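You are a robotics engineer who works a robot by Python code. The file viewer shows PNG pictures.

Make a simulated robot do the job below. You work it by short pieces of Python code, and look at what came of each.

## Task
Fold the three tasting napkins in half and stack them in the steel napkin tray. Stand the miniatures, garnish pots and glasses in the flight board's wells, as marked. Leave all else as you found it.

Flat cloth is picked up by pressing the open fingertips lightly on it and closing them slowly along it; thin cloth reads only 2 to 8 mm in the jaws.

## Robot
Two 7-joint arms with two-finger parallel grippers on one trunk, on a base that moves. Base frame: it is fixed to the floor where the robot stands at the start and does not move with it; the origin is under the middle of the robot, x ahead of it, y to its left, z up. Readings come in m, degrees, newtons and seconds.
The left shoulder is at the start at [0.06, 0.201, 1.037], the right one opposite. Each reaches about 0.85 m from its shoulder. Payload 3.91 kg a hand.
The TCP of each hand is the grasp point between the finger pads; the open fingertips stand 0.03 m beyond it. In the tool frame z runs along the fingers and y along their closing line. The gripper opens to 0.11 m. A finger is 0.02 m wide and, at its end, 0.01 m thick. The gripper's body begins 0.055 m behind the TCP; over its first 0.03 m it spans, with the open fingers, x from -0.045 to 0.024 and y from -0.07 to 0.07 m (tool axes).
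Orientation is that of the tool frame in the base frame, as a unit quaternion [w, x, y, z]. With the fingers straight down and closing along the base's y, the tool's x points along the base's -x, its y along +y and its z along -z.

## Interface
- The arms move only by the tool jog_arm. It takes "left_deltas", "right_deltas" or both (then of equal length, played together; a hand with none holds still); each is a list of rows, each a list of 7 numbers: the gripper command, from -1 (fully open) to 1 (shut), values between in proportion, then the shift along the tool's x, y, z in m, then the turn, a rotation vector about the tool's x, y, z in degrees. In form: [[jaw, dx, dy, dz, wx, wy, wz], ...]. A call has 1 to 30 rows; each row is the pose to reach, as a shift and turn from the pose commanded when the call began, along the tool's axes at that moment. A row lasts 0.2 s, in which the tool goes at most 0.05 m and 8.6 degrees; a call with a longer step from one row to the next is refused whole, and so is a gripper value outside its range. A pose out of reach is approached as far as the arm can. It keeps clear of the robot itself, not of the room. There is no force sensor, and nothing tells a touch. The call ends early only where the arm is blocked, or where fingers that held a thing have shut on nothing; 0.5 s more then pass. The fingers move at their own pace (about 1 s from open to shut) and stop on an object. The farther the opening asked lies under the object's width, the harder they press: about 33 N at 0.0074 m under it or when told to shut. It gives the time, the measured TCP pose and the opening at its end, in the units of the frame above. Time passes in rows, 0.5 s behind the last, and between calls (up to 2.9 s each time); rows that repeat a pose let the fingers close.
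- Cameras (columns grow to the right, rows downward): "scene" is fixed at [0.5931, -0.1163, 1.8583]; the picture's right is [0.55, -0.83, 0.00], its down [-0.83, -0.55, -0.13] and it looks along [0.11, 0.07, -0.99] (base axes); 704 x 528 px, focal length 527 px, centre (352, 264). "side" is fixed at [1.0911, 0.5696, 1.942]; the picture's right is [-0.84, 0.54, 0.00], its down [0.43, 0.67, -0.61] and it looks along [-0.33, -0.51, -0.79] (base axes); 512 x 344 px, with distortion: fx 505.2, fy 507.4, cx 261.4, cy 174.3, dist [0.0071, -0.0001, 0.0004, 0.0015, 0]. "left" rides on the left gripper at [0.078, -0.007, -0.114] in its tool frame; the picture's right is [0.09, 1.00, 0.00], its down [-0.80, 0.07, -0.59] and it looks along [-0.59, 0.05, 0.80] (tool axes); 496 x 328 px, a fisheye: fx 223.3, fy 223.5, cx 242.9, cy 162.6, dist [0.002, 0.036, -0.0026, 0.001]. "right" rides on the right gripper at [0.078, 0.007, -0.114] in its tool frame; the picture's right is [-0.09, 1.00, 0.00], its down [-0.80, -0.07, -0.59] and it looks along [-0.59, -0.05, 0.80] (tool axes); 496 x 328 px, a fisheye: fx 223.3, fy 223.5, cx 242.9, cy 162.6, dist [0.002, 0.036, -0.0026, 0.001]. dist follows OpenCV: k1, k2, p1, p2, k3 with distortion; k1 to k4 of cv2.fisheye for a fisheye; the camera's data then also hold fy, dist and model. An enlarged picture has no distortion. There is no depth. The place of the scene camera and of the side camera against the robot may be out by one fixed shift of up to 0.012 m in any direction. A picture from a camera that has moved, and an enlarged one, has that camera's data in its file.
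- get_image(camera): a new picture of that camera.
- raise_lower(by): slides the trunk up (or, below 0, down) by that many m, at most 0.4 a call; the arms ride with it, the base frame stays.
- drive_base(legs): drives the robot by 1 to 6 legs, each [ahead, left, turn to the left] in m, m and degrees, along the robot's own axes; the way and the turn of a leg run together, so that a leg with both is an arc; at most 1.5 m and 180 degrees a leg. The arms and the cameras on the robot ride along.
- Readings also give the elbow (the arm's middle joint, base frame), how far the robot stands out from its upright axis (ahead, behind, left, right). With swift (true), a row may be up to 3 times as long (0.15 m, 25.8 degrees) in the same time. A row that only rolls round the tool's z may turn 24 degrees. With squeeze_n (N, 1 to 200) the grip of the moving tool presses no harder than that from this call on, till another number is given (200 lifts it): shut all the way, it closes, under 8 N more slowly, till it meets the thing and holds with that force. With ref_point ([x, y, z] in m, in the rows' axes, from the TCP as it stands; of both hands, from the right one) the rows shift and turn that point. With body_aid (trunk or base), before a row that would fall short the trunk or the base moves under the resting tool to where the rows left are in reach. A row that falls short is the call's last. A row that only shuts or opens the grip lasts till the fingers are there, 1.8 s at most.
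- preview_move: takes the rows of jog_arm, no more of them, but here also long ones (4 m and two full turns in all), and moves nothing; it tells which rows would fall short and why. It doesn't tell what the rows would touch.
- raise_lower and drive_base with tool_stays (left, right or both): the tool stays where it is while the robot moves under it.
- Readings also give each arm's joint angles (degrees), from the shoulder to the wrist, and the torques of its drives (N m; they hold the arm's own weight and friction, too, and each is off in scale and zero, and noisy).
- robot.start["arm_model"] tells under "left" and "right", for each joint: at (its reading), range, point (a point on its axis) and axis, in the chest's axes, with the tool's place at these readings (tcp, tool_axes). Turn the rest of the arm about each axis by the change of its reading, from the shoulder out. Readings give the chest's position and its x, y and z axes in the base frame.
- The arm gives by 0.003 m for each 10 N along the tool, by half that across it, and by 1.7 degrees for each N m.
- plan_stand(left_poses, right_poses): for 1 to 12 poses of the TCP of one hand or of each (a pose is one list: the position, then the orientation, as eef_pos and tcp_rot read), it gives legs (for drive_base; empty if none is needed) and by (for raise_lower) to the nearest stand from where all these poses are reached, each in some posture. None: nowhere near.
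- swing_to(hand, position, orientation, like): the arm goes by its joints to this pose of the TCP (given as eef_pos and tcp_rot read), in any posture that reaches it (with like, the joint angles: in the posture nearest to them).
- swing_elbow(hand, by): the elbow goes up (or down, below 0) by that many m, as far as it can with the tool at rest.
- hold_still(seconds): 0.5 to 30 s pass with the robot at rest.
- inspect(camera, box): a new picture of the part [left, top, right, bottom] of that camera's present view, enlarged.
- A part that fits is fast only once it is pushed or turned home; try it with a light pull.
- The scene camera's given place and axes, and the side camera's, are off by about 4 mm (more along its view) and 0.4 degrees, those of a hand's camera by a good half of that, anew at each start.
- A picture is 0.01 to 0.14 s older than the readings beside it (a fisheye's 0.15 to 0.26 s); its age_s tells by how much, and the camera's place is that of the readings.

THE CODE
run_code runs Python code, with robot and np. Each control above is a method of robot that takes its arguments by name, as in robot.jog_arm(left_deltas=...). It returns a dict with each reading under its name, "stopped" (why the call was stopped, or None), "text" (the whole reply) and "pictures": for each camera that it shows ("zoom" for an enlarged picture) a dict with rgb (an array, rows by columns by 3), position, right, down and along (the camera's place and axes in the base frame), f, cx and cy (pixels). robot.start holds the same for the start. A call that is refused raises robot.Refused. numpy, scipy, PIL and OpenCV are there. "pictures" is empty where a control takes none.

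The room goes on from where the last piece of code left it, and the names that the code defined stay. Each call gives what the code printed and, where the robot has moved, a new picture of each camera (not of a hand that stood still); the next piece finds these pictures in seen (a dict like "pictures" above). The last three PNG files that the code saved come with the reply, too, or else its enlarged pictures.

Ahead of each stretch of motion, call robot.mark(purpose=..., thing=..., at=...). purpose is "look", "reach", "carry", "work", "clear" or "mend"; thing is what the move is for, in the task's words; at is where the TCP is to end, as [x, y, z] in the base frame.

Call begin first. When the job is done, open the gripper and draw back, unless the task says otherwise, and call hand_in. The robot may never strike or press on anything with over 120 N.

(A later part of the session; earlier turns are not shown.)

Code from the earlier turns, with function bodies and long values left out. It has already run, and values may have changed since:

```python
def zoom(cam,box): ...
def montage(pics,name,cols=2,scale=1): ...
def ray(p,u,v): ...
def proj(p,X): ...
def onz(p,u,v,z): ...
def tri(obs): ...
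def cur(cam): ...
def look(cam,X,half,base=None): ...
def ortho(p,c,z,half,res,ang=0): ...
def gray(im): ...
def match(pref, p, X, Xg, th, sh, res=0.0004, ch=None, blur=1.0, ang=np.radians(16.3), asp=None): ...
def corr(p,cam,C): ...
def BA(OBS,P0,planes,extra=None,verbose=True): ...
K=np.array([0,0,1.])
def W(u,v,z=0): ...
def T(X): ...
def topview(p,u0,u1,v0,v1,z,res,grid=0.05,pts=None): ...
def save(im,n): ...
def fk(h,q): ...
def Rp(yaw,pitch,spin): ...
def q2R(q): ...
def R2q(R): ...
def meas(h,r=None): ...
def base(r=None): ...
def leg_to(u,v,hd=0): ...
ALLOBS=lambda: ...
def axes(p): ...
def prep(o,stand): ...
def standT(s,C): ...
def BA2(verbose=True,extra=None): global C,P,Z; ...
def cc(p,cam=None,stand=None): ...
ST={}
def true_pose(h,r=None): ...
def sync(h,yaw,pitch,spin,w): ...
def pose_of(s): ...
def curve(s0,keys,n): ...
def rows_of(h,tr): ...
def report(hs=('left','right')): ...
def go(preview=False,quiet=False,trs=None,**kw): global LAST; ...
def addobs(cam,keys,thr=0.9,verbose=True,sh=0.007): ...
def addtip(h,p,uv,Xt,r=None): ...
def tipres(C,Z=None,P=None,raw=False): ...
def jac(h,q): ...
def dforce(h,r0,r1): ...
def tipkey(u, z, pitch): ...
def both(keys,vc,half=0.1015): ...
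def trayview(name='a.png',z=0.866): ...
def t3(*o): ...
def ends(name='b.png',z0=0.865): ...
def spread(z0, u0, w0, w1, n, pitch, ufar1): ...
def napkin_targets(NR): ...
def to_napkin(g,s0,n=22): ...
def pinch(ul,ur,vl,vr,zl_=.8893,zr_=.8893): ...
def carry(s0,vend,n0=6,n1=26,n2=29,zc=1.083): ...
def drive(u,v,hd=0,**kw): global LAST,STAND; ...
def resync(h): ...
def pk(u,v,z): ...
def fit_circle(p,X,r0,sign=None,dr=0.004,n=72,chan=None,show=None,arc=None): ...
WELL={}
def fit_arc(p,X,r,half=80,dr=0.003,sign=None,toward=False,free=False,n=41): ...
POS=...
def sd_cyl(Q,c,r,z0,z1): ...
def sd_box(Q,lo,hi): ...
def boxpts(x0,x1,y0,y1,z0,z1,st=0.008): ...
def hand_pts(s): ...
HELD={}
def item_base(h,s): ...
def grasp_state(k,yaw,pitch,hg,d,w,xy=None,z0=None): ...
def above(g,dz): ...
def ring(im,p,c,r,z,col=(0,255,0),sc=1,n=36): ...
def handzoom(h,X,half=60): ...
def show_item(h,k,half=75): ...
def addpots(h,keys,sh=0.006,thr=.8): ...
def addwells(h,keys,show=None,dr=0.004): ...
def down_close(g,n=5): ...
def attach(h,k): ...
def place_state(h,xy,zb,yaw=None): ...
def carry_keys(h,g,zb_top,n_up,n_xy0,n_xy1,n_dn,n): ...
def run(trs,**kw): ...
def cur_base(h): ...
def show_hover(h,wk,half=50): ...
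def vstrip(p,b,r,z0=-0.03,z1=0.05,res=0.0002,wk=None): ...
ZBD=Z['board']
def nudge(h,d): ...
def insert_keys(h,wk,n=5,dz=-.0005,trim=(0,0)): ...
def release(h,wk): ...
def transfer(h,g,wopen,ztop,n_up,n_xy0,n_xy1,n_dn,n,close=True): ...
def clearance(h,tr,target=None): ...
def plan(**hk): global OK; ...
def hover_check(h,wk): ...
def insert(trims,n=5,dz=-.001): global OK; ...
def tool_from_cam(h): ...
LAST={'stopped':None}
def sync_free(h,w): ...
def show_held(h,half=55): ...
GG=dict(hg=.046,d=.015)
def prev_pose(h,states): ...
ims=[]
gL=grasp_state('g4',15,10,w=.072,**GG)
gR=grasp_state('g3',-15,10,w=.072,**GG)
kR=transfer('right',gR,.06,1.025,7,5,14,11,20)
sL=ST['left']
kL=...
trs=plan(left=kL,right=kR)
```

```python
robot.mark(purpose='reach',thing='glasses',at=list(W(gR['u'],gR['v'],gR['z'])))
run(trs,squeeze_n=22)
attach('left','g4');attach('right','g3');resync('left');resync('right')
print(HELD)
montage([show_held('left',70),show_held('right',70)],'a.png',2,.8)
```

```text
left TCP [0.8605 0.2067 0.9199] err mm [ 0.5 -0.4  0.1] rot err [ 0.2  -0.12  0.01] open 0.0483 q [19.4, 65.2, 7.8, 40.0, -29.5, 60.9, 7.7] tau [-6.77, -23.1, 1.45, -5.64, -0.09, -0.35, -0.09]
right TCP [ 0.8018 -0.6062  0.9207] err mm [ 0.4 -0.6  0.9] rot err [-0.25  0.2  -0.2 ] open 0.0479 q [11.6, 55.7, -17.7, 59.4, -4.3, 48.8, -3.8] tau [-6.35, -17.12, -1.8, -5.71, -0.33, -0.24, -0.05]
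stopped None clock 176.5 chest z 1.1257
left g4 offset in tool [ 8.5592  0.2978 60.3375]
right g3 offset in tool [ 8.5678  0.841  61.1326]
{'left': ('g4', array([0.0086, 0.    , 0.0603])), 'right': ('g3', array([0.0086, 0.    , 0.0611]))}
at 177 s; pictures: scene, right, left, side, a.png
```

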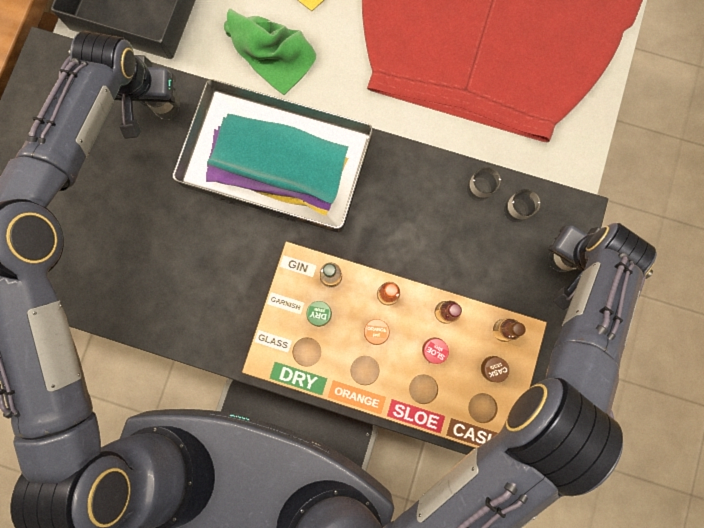

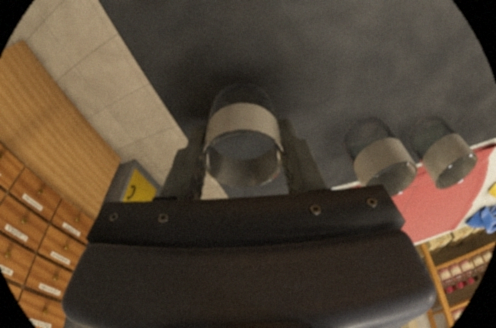

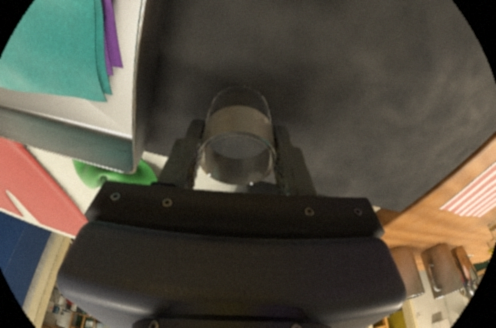

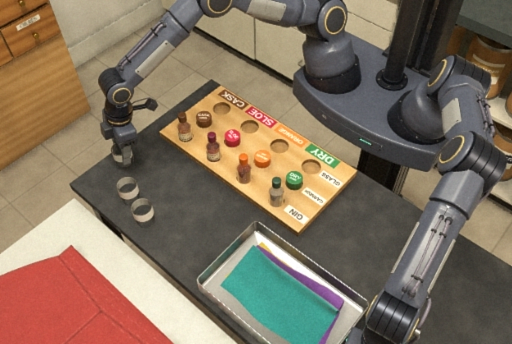

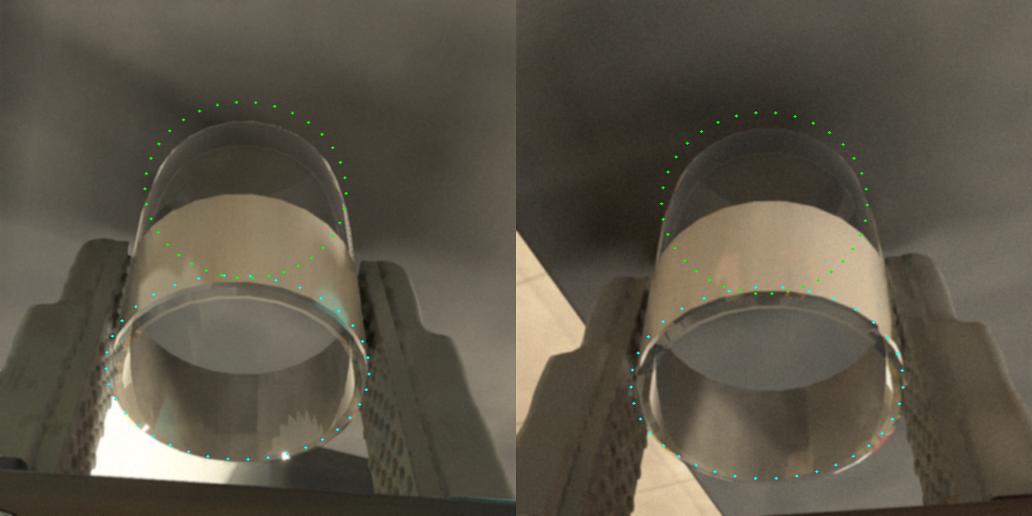

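```python
pL=place_state('left',WELL['gDRY'],ZBD+.005,yaw=-30)
pR=place_state('right',WELL['gCAS'],ZBD+.005,yaw=-20)
kL=carry_keys('left',pL,.955,7,3,21,17,25)
kR=carry_keys('right',pR,.995,9,4,20,17,25)
trs=plan(left=kL,right=kR)
for a,b in zip(trs['left'],trs['right']): print(np.round(item_base('left',a),3),np.round(item_base('right',b),3))
```

```text
left clear: [(0.005, ('item', 'board'), 25)]
right clear: [(0.005, ('item', 'board'), 25), (0.0212, ('item', 'bCAS'), 13)]
OK
[0.862 0.207 0.864] [ 0.804 -0.607  0.864]
[0.862 0.207 0.878] [ 0.804 -0.607  0.876]
[0.862 0.207 0.897] [ 0.804 -0.607  0.894]
[0.859 0.204 0.917] [ 0.804 -0.607  0.916]
[0.85  0.193 0.936] [ 0.8   -0.606  0.938]
[0.835 0.177 0.95 ] [ 0.791 -0.604  0.96 ]
[0.816 0.155 0.955] [ 0.776 -0.6    0.978]
[0.793 0.13  0.955] [ 0.756 -0.595  0.99 ]
[0.768 0.101 0.955] [ 0.733 -0.59   0.995]
[0.74  0.069 0.955] [ 0.707 -0.583  0.995]
[0.71  0.036 0.955] [ 0.679 -0.577  0.995]
[0.68  0.002 0.954] [ 0.65  -0.57   0.995]
[ 0.649 -0.032  0.954] [ 0.622 -0.563  0.994]
[ 0.619 -0.065  0.954] [ 0.594 -0.556  0.994]
[ 0.591 -0.097  0.953] [ 0.568 -0.55   0.993]
[ 0.565 -0.126  0.953] [ 0.545 -0.544  0.993]
[ 0.543 -0.151  0.952] [ 0.525 -0.54   0.992]
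[ 0.523 -0.173  0.949] [ 0.51  -0.536  0.987]
[ 0.509 -0.189  0.942] [ 0.5   -0.534  0.975]
[ 0.5   -0.199  0.931] [ 0.497 -0.533  0.959]
[ 0.496 -0.203  0.92 ] [ 0.497 -0.533  0.94 ]
[ 0.496 -0.203  0.909] [ 0.497 -0.533  0.921]
[ 0.496 -0.203  0.899] [ 0.497 -0.533  0.905]
[ 0.496 -0.203  0.892] [ 0.497 -0.533  0.894]
[ 0.496 -0.203  0.889] [ 0.497 -0.533  0.889]
at 177 s; pictures: scene, side
```

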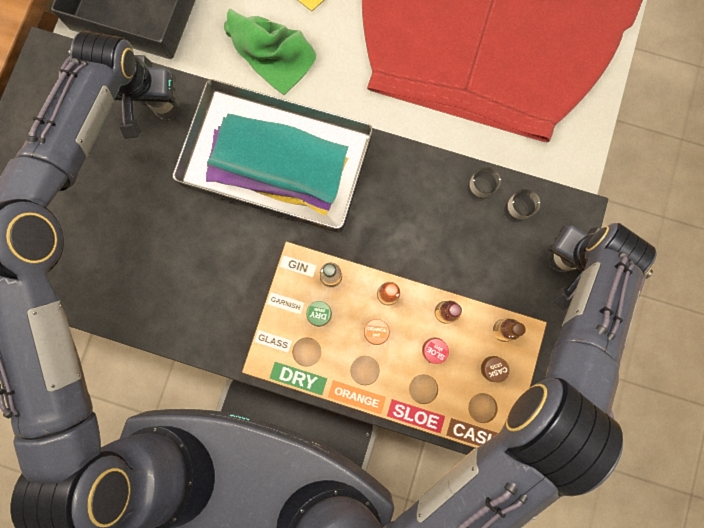

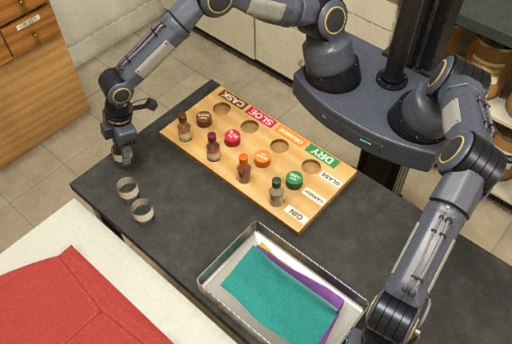

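```python
robot.mark(purpose='carry',thing='glasses',at=list(W(pR['u'],pR['v'],pR['z'])))
run(trs)
assert not LAST['stopped']
zL,imL,stL=hover_check('left','gDRY');zR,imR,stR=hover_check('right','gCAS')
montage(imL+imR,'a.png',2,.7);montage(stL+stR,'b.png',4,.45) if False else None
print([i.shape for i in imL+stL])
```

```text
left TCP [ 0.4952 -0.2027  0.9488] err mm [ 0.7 -0.8 -1.3] rot err [ 0.18 -0.01  0.2 ] open 0.0482 q [-30.0, 40.7, 12.6, 125.6, -57.7, 30.6, 63.2] tau [-3.06, -12.45, 1.73, -3.08, -0.15, -0.14, -0.05]
right TCP [ 0.4947 -0.5315  0.9489] err mm [-0.3  0.7 -2. ] rot err [ 0.11 -0.02  0.12] open 0.0479 q [-0.8, 14.9, -30.3, 133.7, -31.6, 16.0, 19.8] tau [-2.57, -6.67, -0.79, -3.49, -0.14, -0.24, -0.13]
stopped None clock 182.7 chest z 1.1252
left foot - well mm [ 0.7 -0.6  3.7]
hand well seen at [0.3 2.2] 0.12 strip right = [-0.4617 -0.8871]
side well seen at [-0.1 -0.3] 0.1 strip right = [-0.537   0.8436]
right foot - well mm [-0.3  0.8  3. ]
hand well seen at [1.2 1.3] 0.07 strip right = [-0.3982 -0.9173]
side well seen at [0.1 0.1] 0.13 strip right = [-0.7392  0.6735]
[(645, 645, 3), (450, 666, 3), (375, 332, 3), (375, 332, 3)]
at 183 s; pictures: scene, right, left, side, a.png
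```

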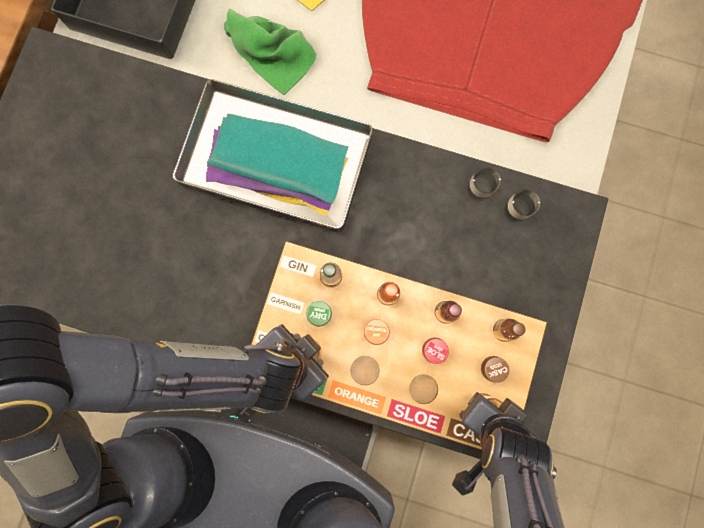

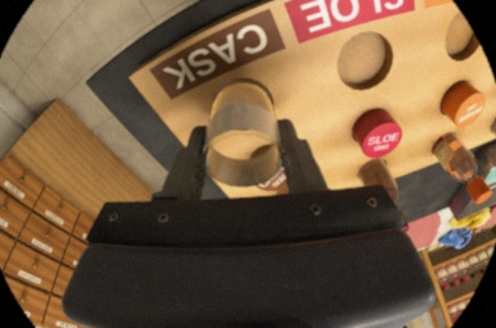

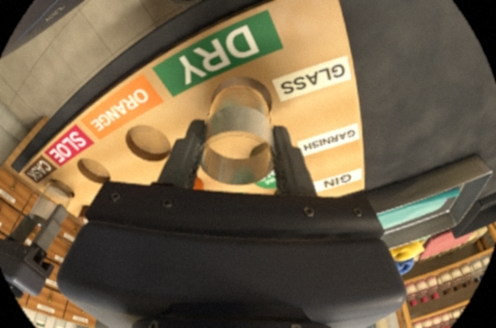

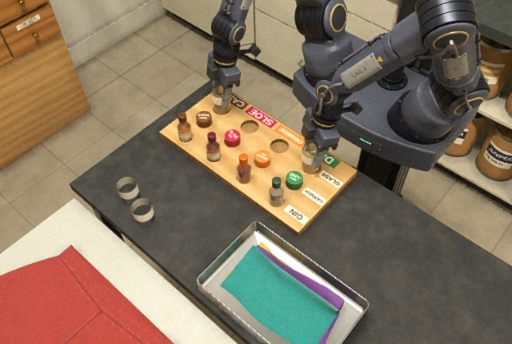

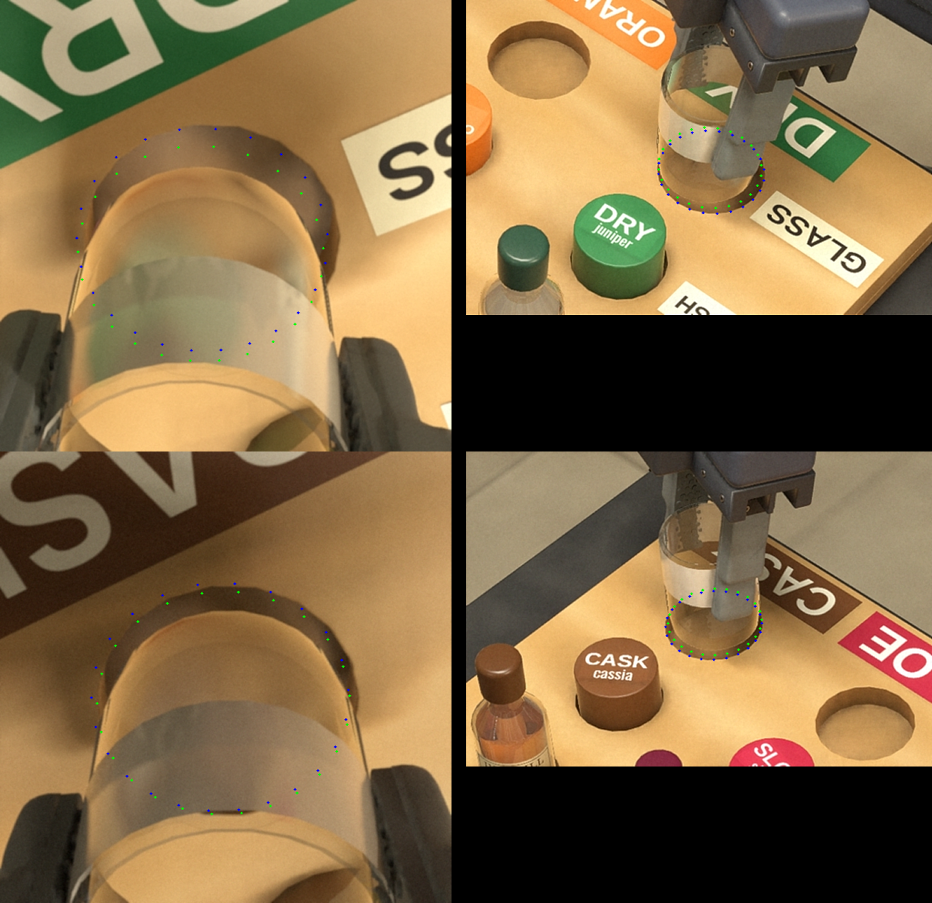

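```python
montage(stL,'a.png',2,1.6);montage(stR,'b.png',2,1.6)
```

```text
at 183 s; pictures: a.png, b.png
```

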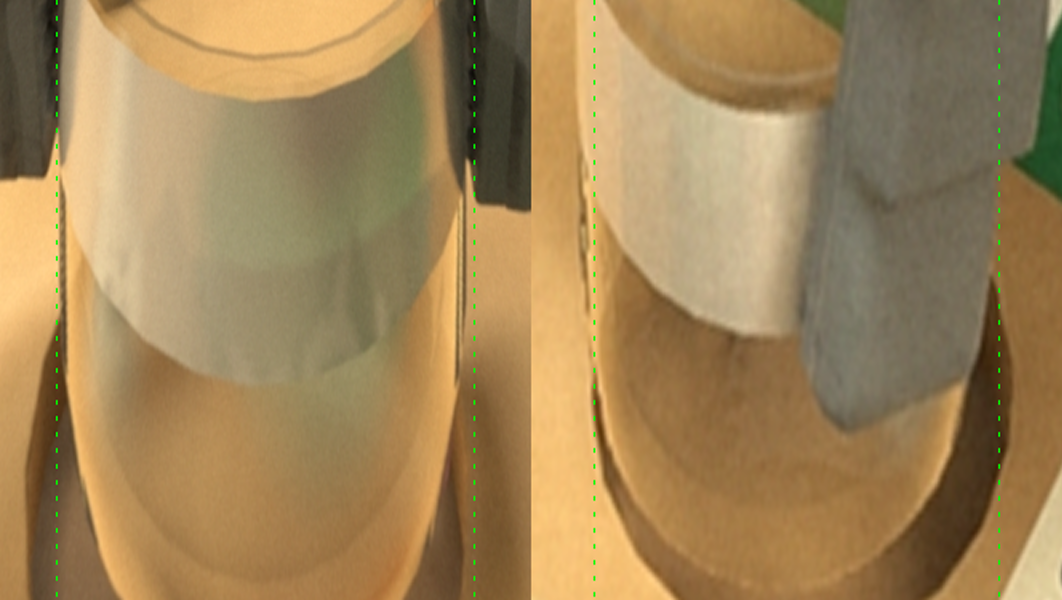

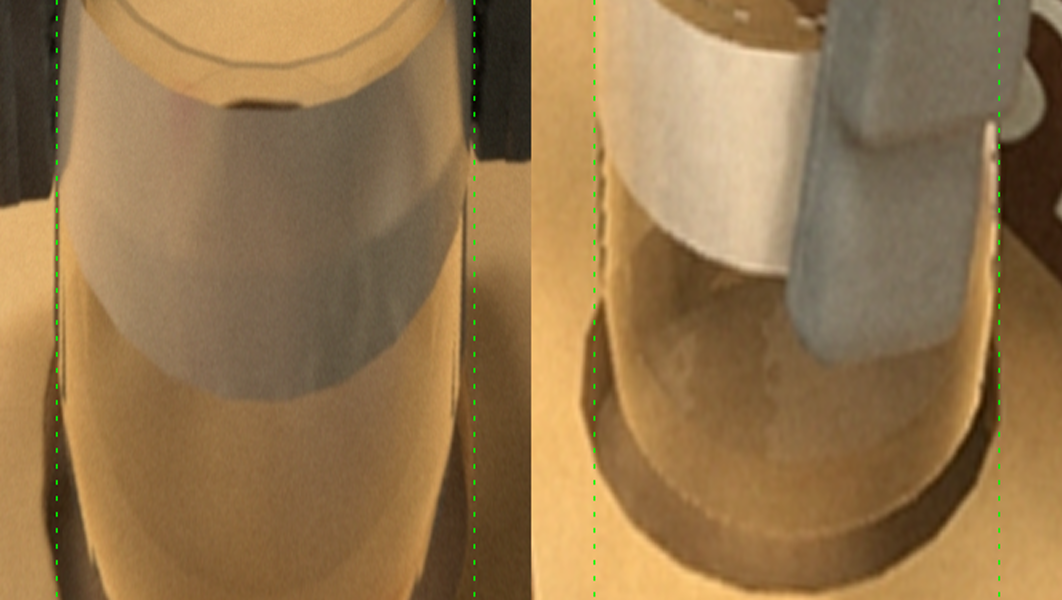

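```python
robot.mark(purpose='carry',thing='glasses',at=list(W(pR['u'],pR['v'],pR['z']-.018)))
insert({'left':(-.9,2.6),'right':(1.2,-.1)},dz=-.0005)
ims=[]
for h,wk in(('left','gDRY'),('right','gCAS')):
    ims.append(look('side',W(*WELL[wk])+K*.02,50)['rgb'])
montage(ims,'a.png',2)
```

```text
left TCP [ 0.4947 -0.2002  0.931 ] err mm [ 1.1 -0.8 -1.7] rot err [0.23 0.09 0.2 ] open 0.0482 q [-31.6, 43.3, 9.2, 126.2, -61.9, 27.1, 67.0] tau [-3.86, -12.98, 1.81, -2.52, -0.2, -0.07, 0.0]
right TCP [ 0.4952 -0.5323  0.9324] err mm [-1.  -0.  -1.8] rot err [ 0.22 -0.05  0.13] open 0.0479 q [0.7, 18.8, -30.4, 133.8, -31.5, 11.7, 19.7] tau [-3.23, -7.93, -0.94, -3.01, -0.17, -0.22, -0.09]
stopped None clock 184.1 chest z 1.1252
left force [ 2.  -0.9 -3.2] foot [ 0.4964 -0.2009  0.8701]
right force [ 2.6 -1.2 -7.1] foot [ 0.4973 -0.5328  0.8707]
seated
at 184 s; pictures: scene, right, left, side, a.png
```

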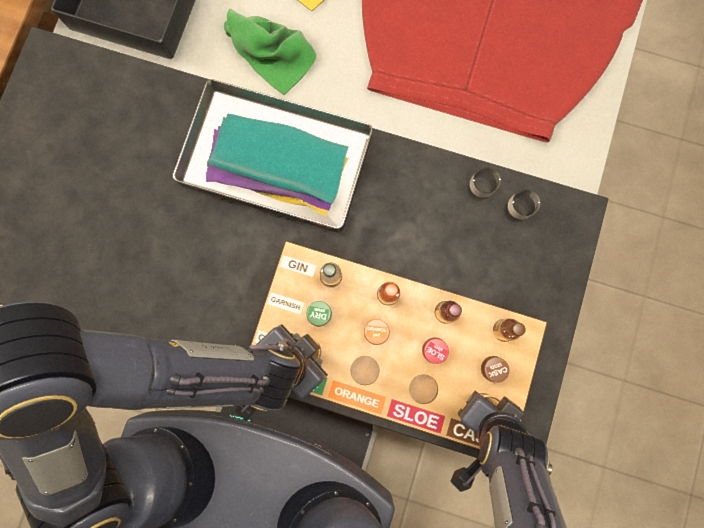

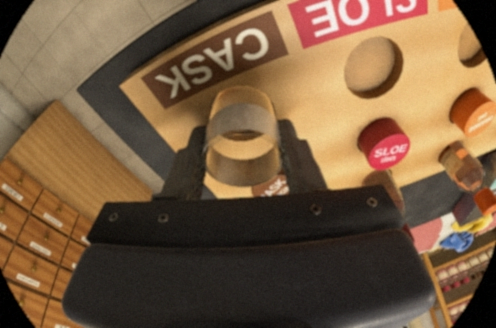

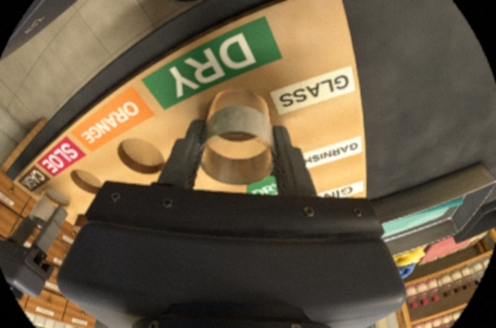

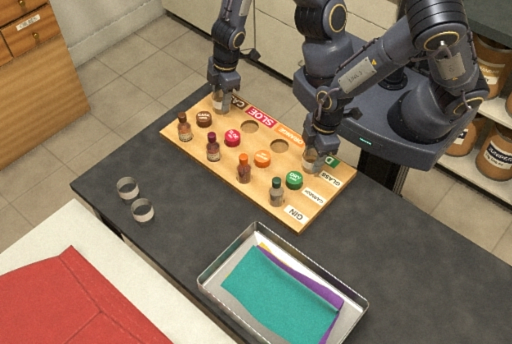

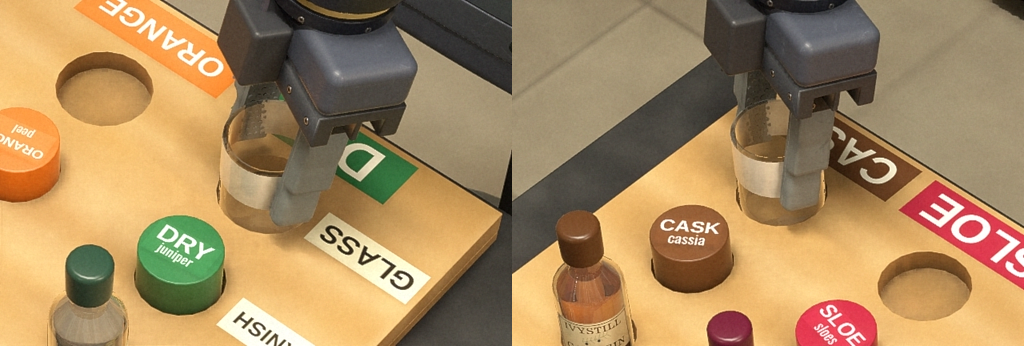

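```python
release('left','gDRY');release('right','gCAS');resync('left');resync('right')
print(ST)
for yaw in(-45,-40,-30,-10,10,15,20,25):
    g=grasp_state('g2',yaw,10,w=.068,**GG)
    print('yaw',yaw)
    t=plan(right=transfer('right',g,.066,1.025,7,5,18,14,24))
```

```text
{'left': {'u': np.float64(0.4946785567124045), 'v': np.float64(-0.20016436650578848), 'z': np.float64(0.931), 'yaw': -30.0, 'pitch': 10.0, 'spin': 0.0, 'w': 0.0482}, 'right': {'u': np.float64(0.4951796670604426), 'v': np.float64(-0.5323299861722721), 'z': np.float64(0.9324), 'yaw': -20.0, 'pitch': 10.0, 'spin': 0.0, 'w': 0.0479}}
yaw -45
right clear: [(0.0077, ('fing', 'g3'), 2), (0.0088, ('fing', 'g2'), 21), (0.01, ('fing', 'g1'), 24), (0.0192, ('fing', 'board'), 2), (0.0197, ('fing', 'bCAS'), 11)]
OK
yaw -40
right clear: [(0.0072, ('fing', 'g1'), 24), (0.0077, ('fing', 'g3'), 2), (0.0088, ('fing', 'g2'), 21), (0.0192, ('fing', 'board'), 2), (0.0197, ('fing', 'bCAS'), 11)]
OK
yaw -30
right clear: [(0.0043, ('fing', 'g1'), 24), (0.0077, ('fing', 'g3'), 2), (0.0088, ('fing', 'g2'), 21), (0.0192, ('fing', 'board'), 2), (0.0198, ('fing', 'bCAS'), 11)]
OK
yaw -10
right clear: [(0.0058, ('fing', 'g1'), 24), (0.0077, ('fing', 'g3'), 2), (0.0088, ('fing', 'g2'), 21), (0.0192, ('fing', 'board'), 2), (0.0207, ('fing', 'bCAS'), 11)]
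OK
yaw 10
right clear: [(0.0077, ('fing', 'g3'), 2), (0.0082, ('fing', 'g1'), 22), (0.0088, ('fing', 'g2'), 21), (0.0192, ('fing', 'board'), 2), (0.0217, ('fing', 'bCAS'), 11)]
OK
yaw 15
right clear: [(0.0077, ('fing', 'g3'), 2), (0.0088, ('fing', 'g2'), 21), (0.0109, ('fing', 'g1'), 22), (0.0192, ('fing', 'board'), 2), (0.0218, ('fing', 'bCAS'), 11)]
OK
yaw 20
right clear: [(0.0077, ('fing', 'g3'), 2), (0.0088, ('fing', 'g2'), 21), (0.0136, ('fing', 'g1'), 24), (0.0192, ('fing', 'board'), 2), (0.0219, ('fing', 'bCAS'), 11)]
OK
yaw 25
right clear: [(0.0077, ('fing', 'g3'), 2), (0.0088, ('fing', 'g2'), 21), (0.0164, ('fing', 'g1'), 21), (0.0192, ('fing', 'board'), 2), (0.022, ('fing', 'bCAS'), 11)]
OK
at 184 s; pictures: scene, side
```

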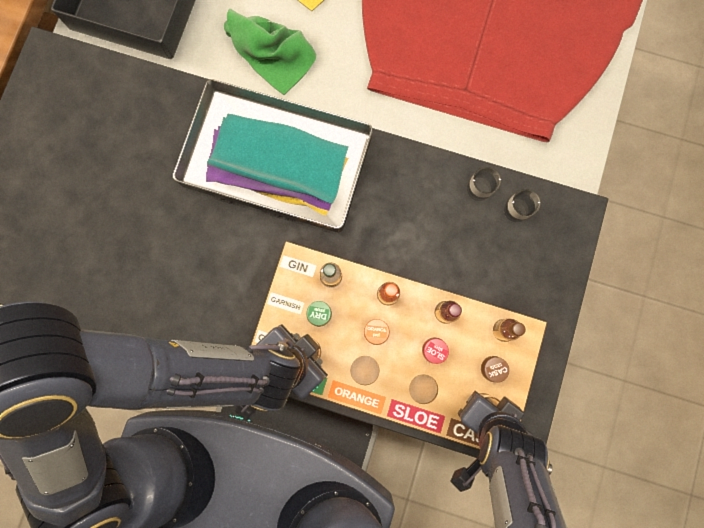

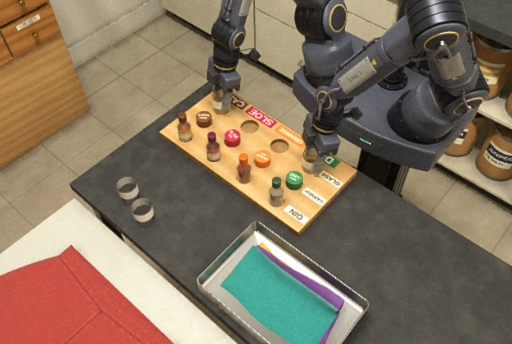

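```python
gR=grasp_state('g2',20,10,w=.068,**GG)
kR=transfer('right',gR,.066,1.028,7,5,18,14,24)
sL=ST['left']
kL=[(1,dict(w=.066,z=sL['z'])),(5,dict(u=sL['u'],v=sL['v'],yaw=sL['yaw'],w=.066)),(9,dict(z=1.04)),(18,dict(u=.54,v=.12,yaw=0,z=1.06,w=.09))]
trs=plan(left=kL,right=kR)
if OK:
    robot.mark(purpose='reach',thing='glass',at=list(W(gR['u'],gR['v'],gR['z'])))
    run(trs,squeeze_n=22)
    assert not LAST['stopped']
    attach('right','g2');resync('right');resync('left')
    save(show_held('right',70),'a.png')
    ims=[look('side',W(*WELL[wk])+K*.02,50)['rgb'] for wk in('gDRY','gCAS')];montage(ims,'b.png',2)
```

```text
left clear: [(0.0062, ('fing', 'g4'), 2), (0.0169, ('fing', 'board'), 2)]
right clear: [(0.0077, ('fing', 'g3'), 2), (0.0088, ('fing', 'g2'), 21), (0.0136, ('fing', 'g1'), 24), (0.0193, ('fing', 'board'), 2), (0.0246, ('fing', 'bCAS'), 11)]
OK
left TCP [0.5388 0.1206 1.0591] err mm [-1.2  0.6 -0.9] rot err [-0.26 -0.16 -0.06] open 0.0902 q [13.8, 0.9, 1.3, 122.5, -24.2, 44.3, 1.4] tau [-2.1, -7.91, 1.75, -5.3, 0.02, -0.1, -0.02]
right TCP [ 0.8691 -0.5026  0.921 ] err mm [ 1.2 -0.5  1.2] rot err [-0.09 -0.12 -0.1 ] open 0.0476 q [7.9, 66.2, -8.6, 42.0, -7.4, 59.4, -29.3] tau [-7.03, -20.39, -0.71, -6.49, -0.15, -0.32, -0.08]
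stopped None clock 191.3 chest z 1.1255
right g2 offset in tool [ 9.1901  1.0097 61.3363]
at 191 s; pictures: scene, right, left, side, a.png, b.png
```

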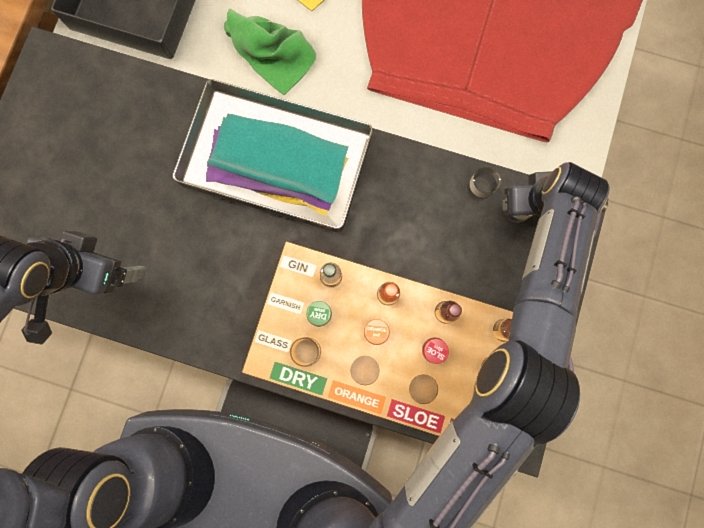

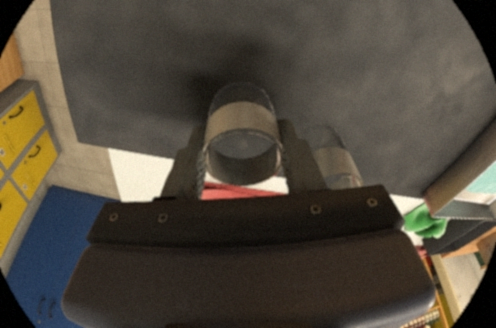

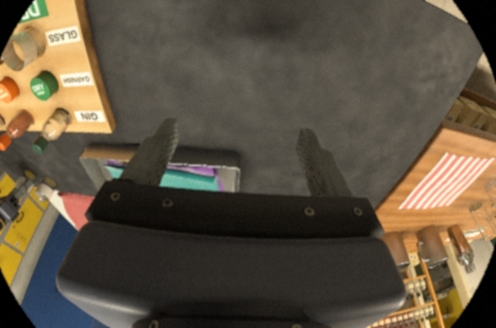

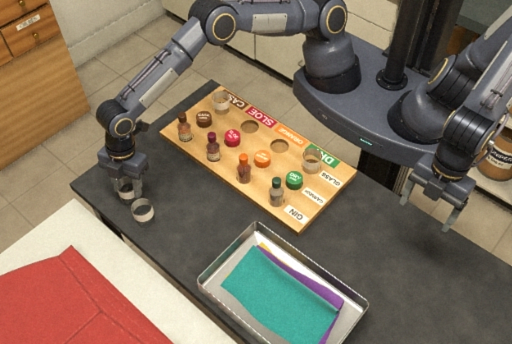

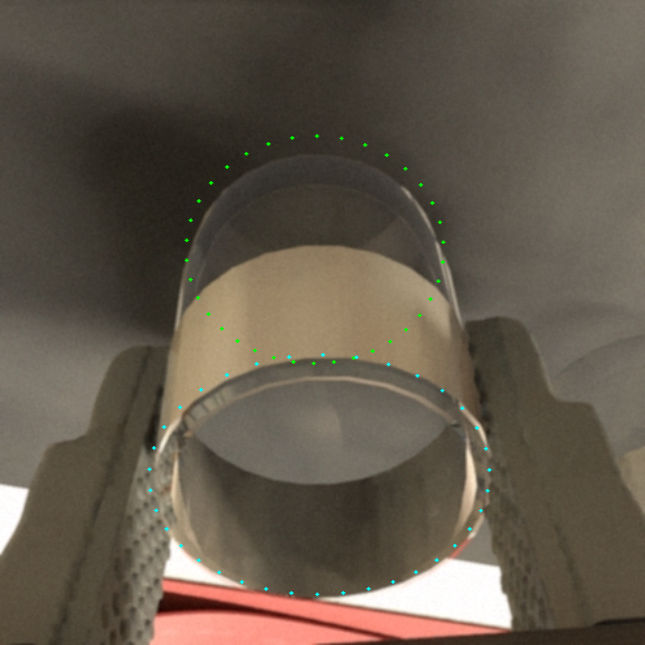

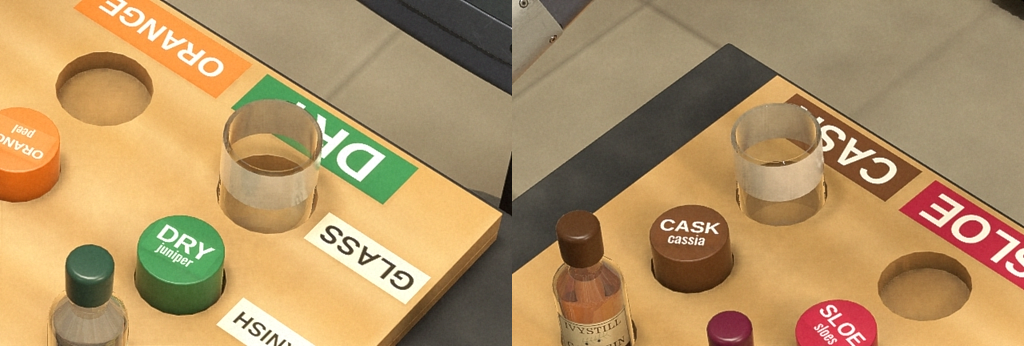

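```python
print(LAST['right_elbow'] if 'right_elbow' in LAST else [k for k in LAST if 'elbow' in k])
pR=place_state('right',WELL['gSLO'],ZBD+.006,yaw=5)
kR=carry_keys('right',pR,.997,9,5,21,18,26)
trs=plan(right=kR)
if OK:
    robot.mark(purpose='carry',thing='glass',at=list(W(pR['u'],pR['v'],pR['z'])))
    run(trs)
    assert not LAST['stopped']
    zR,imR,stR=hover_check('right','gSLO')
    montage(imR,'a.png',2,.75);montage(stR,'b.png',2,1.6)
```

```text
[0.655, -0.312, 1.239]
right clear: [(0.006, ('item', 'board'), 26), (0.0197, ('fing', 'g1'), 2), (0.0227, ('item', 'bSLO'), 15)]
OK
clock: 193.5
left_eef_pos: [0.4847, 0.263, 1.0596]
left_tcp_rot: [0.089, -0.137, 0.987, 0.009]
left_opening: 0.0902
left_joint angles: [13.8, 1.0, 1.3, 122.4, -24.1, 44.4, 1.4]
left_joint torques: [-1.65, -7.95, 1.46, -4.74, -0.02, -0.22, -0.07]
left_elbow: [0.201, 0.19, 1.443]
right_eef_pos: [0.9637, -0.2459, 1.031]
right_tcp_rot: [0.084, -0.306, 0.948, 0.028]
right_opening: 0.0177
right_joint angles: [4.3, 56.4, -8.7, 42.0, -7.8, 69.9, -28.2]
right_joint torques: [-6.68, -18.47, -0.56, -7.35, 0.02, -0.16, -0.08]
right_elbow: [0.63, -0.316, 1.294]
right joints allow a turn about the tool's z of: [210.0, -150.0]
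trunk travel left (down, up): [-0.57, 0.02]
robot x, y, heading: [0.2217, -0.1327, 15.7]
stands out: [0.72, 0.29, 0.38, 0.38]
chest position: [0.2263, -0.1334, 1.1255]
chest axes: [[0.9623, 0.2719, -0.002], [-0.2719, 0.9623, -0.0001], [0.0019, 0.0007, 1.0]]
stopped in row 7 (right hand): the held thing left the tool; the commanded pose is now the measured one
right TCP [ 0.8596 -0.5004  1.031 ] err mm [364.4 -77.4  78.8] rot err [ 0.13 -0.13 14.81] open 0.0177 q [4.3, 56.4, -8.7, 42.0, -7.8, 69.9, -28.2] tau [-6.68, -18.47, -0.56, -7.35, 0.02, -0.16, -0.08]
stopped stopped in row 7 (right hand): the held thing left the tool; the commanded pose is now the measured one clock 193.5 chest z 1.1255
Traceback (most recent call last):
  File "code98", line 8, in <module>
    assert not LAST['stopped']
           ^^^^^^^^^^^^^^^^^^^
AssertionError
at 194 s; pictures: scene, right, side
```

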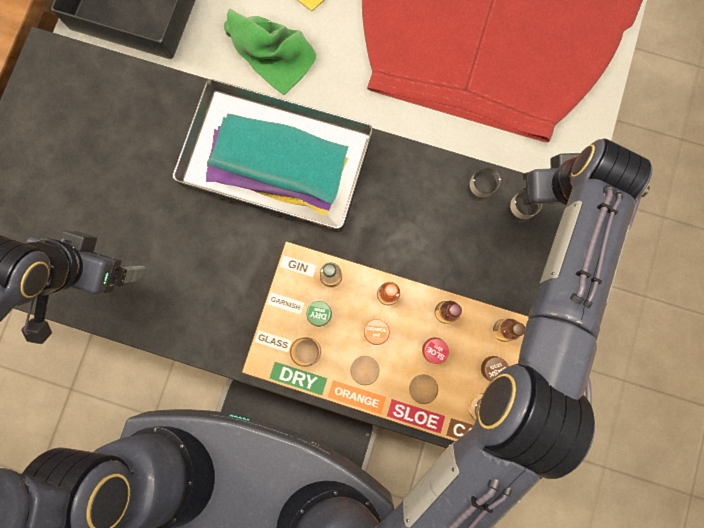

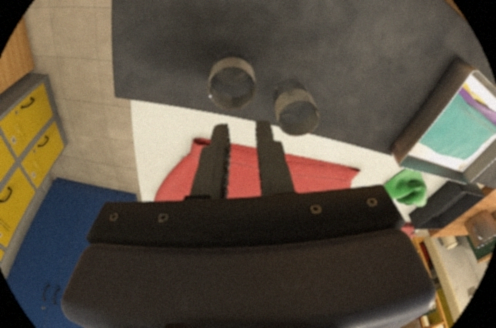

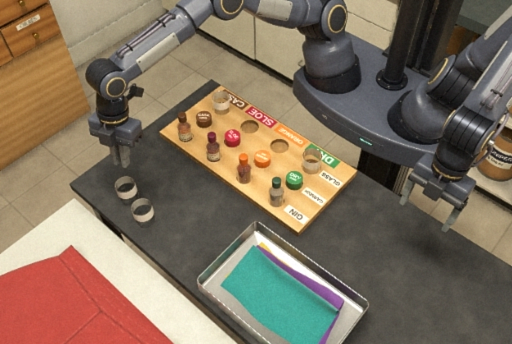

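```python
HELD.pop('right');sync_free('right',LAST['right_opening']);print(ST['right'])
ims=[];ZZ={}
c=POS['g2']
for cam in ('scene','side'):
    z=look(cam,W(c[0],c[1],c[2]+.03),45 if cam=='scene' else 43);ZZ[cam]=z
    im=z['rgb'].copy()
    ring(im,cc(z),c,.0235,c[2]);ring(im,cc(z),c,.0252,c[2]+.063,(0,255,255))
    ims.append(im)
montage(ims,'a.png',2,.75)
z,im=show_item('right','g2',45);ZZ['hand']=z;save(im,'b.png')
```

```text
right [ 19.7948 -10.1583   0.0978]
{'u': np.float64(0.859641291830794), 'v': np.float64(-0.5004037576171219), 'z': np.float64(1.031), 'yaw': 19.794835430294874, 'pitch': 10.0, 'spin': 0, 'w': 0.0177}
at 194 s; pictures: a.png, b.png
```

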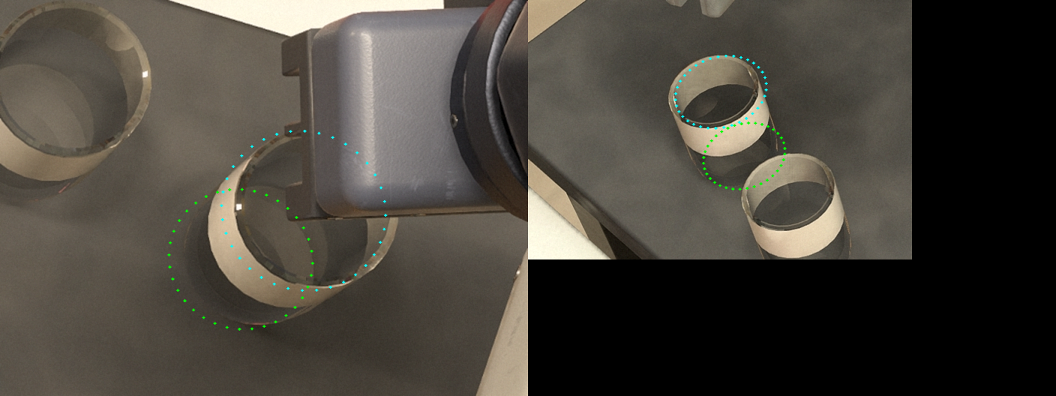

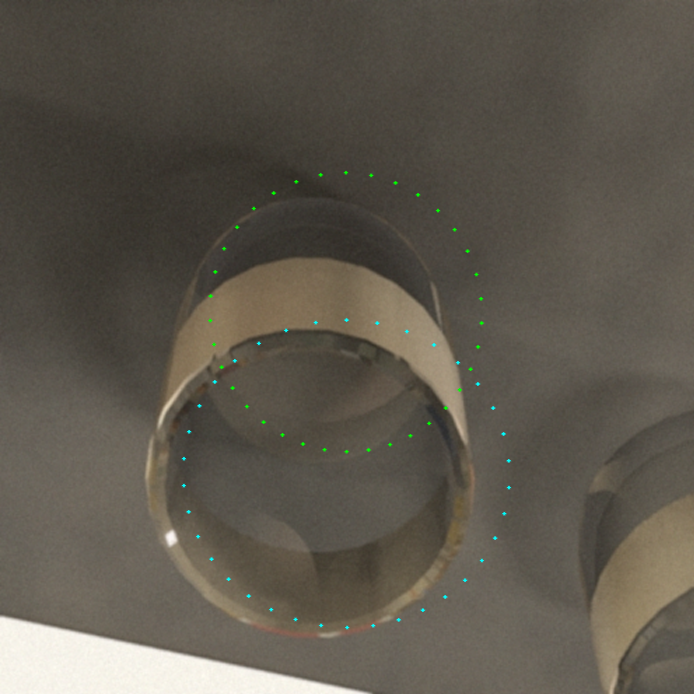

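```python
res={}
for cam in('hand','side','scene'):
    p=cc(ZZ[cam]);best=None
    for du in(0,.002,.004):
        for dv in(-.004,-.0055):
            A,r,e=fit_arc(p,W(c[0]+du,c[1]+dv,.859+.063),.025,100 if cam!='scene' else 40,dr=.002)
            print(cam,np.round(T(A),4),round(e,2))
```

```text
hand [ 0.871  -0.5069  0.922 ] 0.27
hand [ 0.8711 -0.507   0.922 ] 0.27
hand [ 0.8738 -0.5062  0.922 ] 0.13
hand [ 0.8738 -0.5062  0.922 ] 0.11
hand [ 0.8738 -0.5062  0.922 ] 0.13
hand [ 0.8738 -0.5062  0.922 ] 0.14
side [ 0.8727 -0.5046  0.922 ] 0.17
side [ 0.8727 -0.5045  0.922 ] 0.15
side [ 0.8727 -0.5045  0.922 ] 0.15
side [ 0.8726 -0.5045  0.922 ] 0.14
side [ 0.8726 -0.5045  0.922 ] 0.13
side [ 0.8726 -0.5045  0.922 ] 0.14
scene [ 0.8714 -0.5032  0.922 ] 0.25
scene [ 0.8712 -0.505   0.922 ] 0.41
scene [ 0.8727 -0.5029  0.922 ] 0.43
scene [ 0.8718 -0.5062  0.922 ] 0.34
scene [ 0.8755 -0.5021  0.922 ] 0.33
scene [ 0.8752 -0.506   0.922 ] 0.3
at 194 s; pictures: none, as the robot has not moved
```

```python
POS['g2']=np.array([.8732,-.5054,.859])
GG2=dict(hg=.040,d=.015)
gR=grasp_state('g2',20,10,w=.068,**GG2)
kR=[(3,dict(w=.068)),(5,dict(u=gR['u'],v=gR['v'],yaw=20,z=.992)),(12,dict(z=gR['z'],w=.068)),(13,dict(w=0))]
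trs=plan(right=kR)
print([round(s['z'],3) for s in trs['right']])
if OK:
    robot.mark(purpose='mend',thing='glass',at=list(W(gR['u'],gR['v'],gR['z'])))
    run(trs,squeeze_n=28)
    assert not LAST['stopped']
    attach('right','g2');resync('right')
    save(show_held('right',70),'a.png')
```

```text
right clear: [(0.0088, ('fing', 'g2'), 8), (0.0157, ('fing', 'g1'), 12)]
OK
[1.028, 1.022, 1.012, 1.002, 0.992, 0.981, 0.967, 0.952, 0.938, 0.926, 0.917, 0.914, 0.914]
right TCP [ 0.8709 -0.506   0.9141] err mm [0.2 0.3 0.3] rot err [-0.09 -0.12 -0.1 ] open 0.0474 q [8.6, 67.3, -8.4, 40.8, -7.7, 59.4, -29.5] tau [-8.01, -19.78, -0.65, -6.27, -0.01, -0.21, -0.05]
stopped None clock 197.7 chest z 1.1254
right g2 offset in tool [ 7.3362 -0.0572 54.6602]
at 198 s; pictures: scene, right, side, a.png
```

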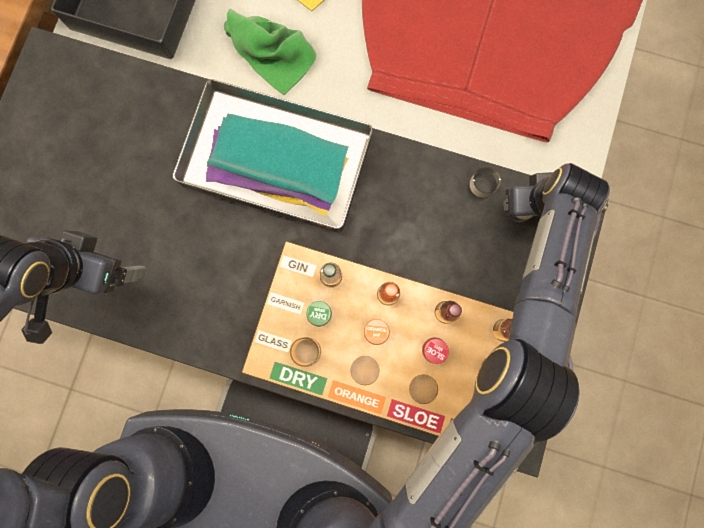

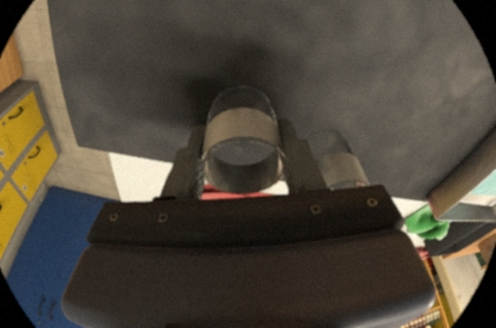

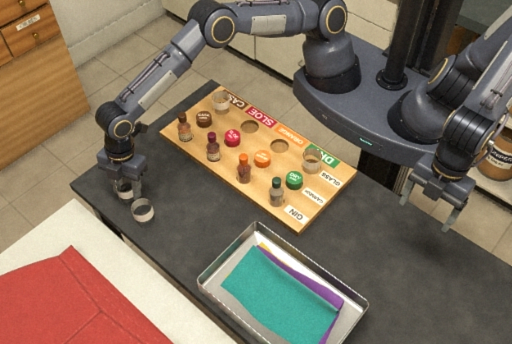

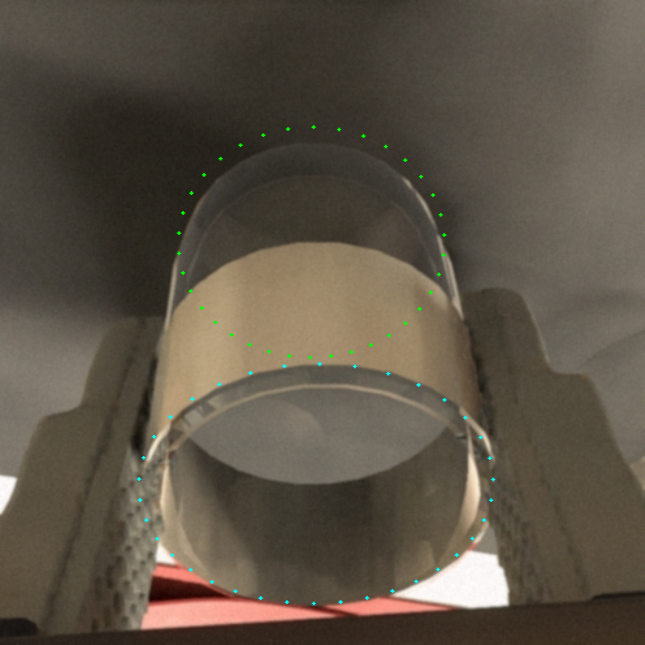

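```python
pR=place_state('right',WELL['gSLO'],ZBD+.006,yaw=5)
kR=carry_keys('right',pR,.997,12,7,24,21,29)
trs=plan(right=kR)
if OK:
    robot.mark(purpose='carry',thing='glass',at=list(W(pR['u'],pR['v'],pR['z'])))
    run(trs)
    assert not LAST['stopped']
    zR,imR,stR=hover_check('right','gSLO')
    montage(imR,'a.png',2,.75);montage(stR,'b.png',2,1.6)
```

```text
right clear: [(0.006, ('item', 'board'), 29), (0.0219, ('fing', 'g1'), 1), (0.0228, ('item', 'bSLO'), 18)]
OK
right TCP [ 0.4944 -0.4236  0.9456] err mm [-0.2 -0.5  0.3] rot err [0.13 0.29 0.33] open 0.0474 q [-15.3, 19.2, -24.3, 140.0, -44.2, 13.8, 28.1] tau [-3.3, -7.08, -0.82, -2.76, -0.22, -0.25, -0.07]
stopped None clock 203.8 chest z 1.1254
right foot - well mm [-0.5 -0.4  6.3]
hand well seen at [-0.8  0.9] 0.1 strip right = [ 0.0263 -0.9997]
side well seen at [ 0.  -0.1] 0.12 strip right = [-0.6865  0.7271]
at 204 s; pictures: scene, right, side, a.png, b.png
```

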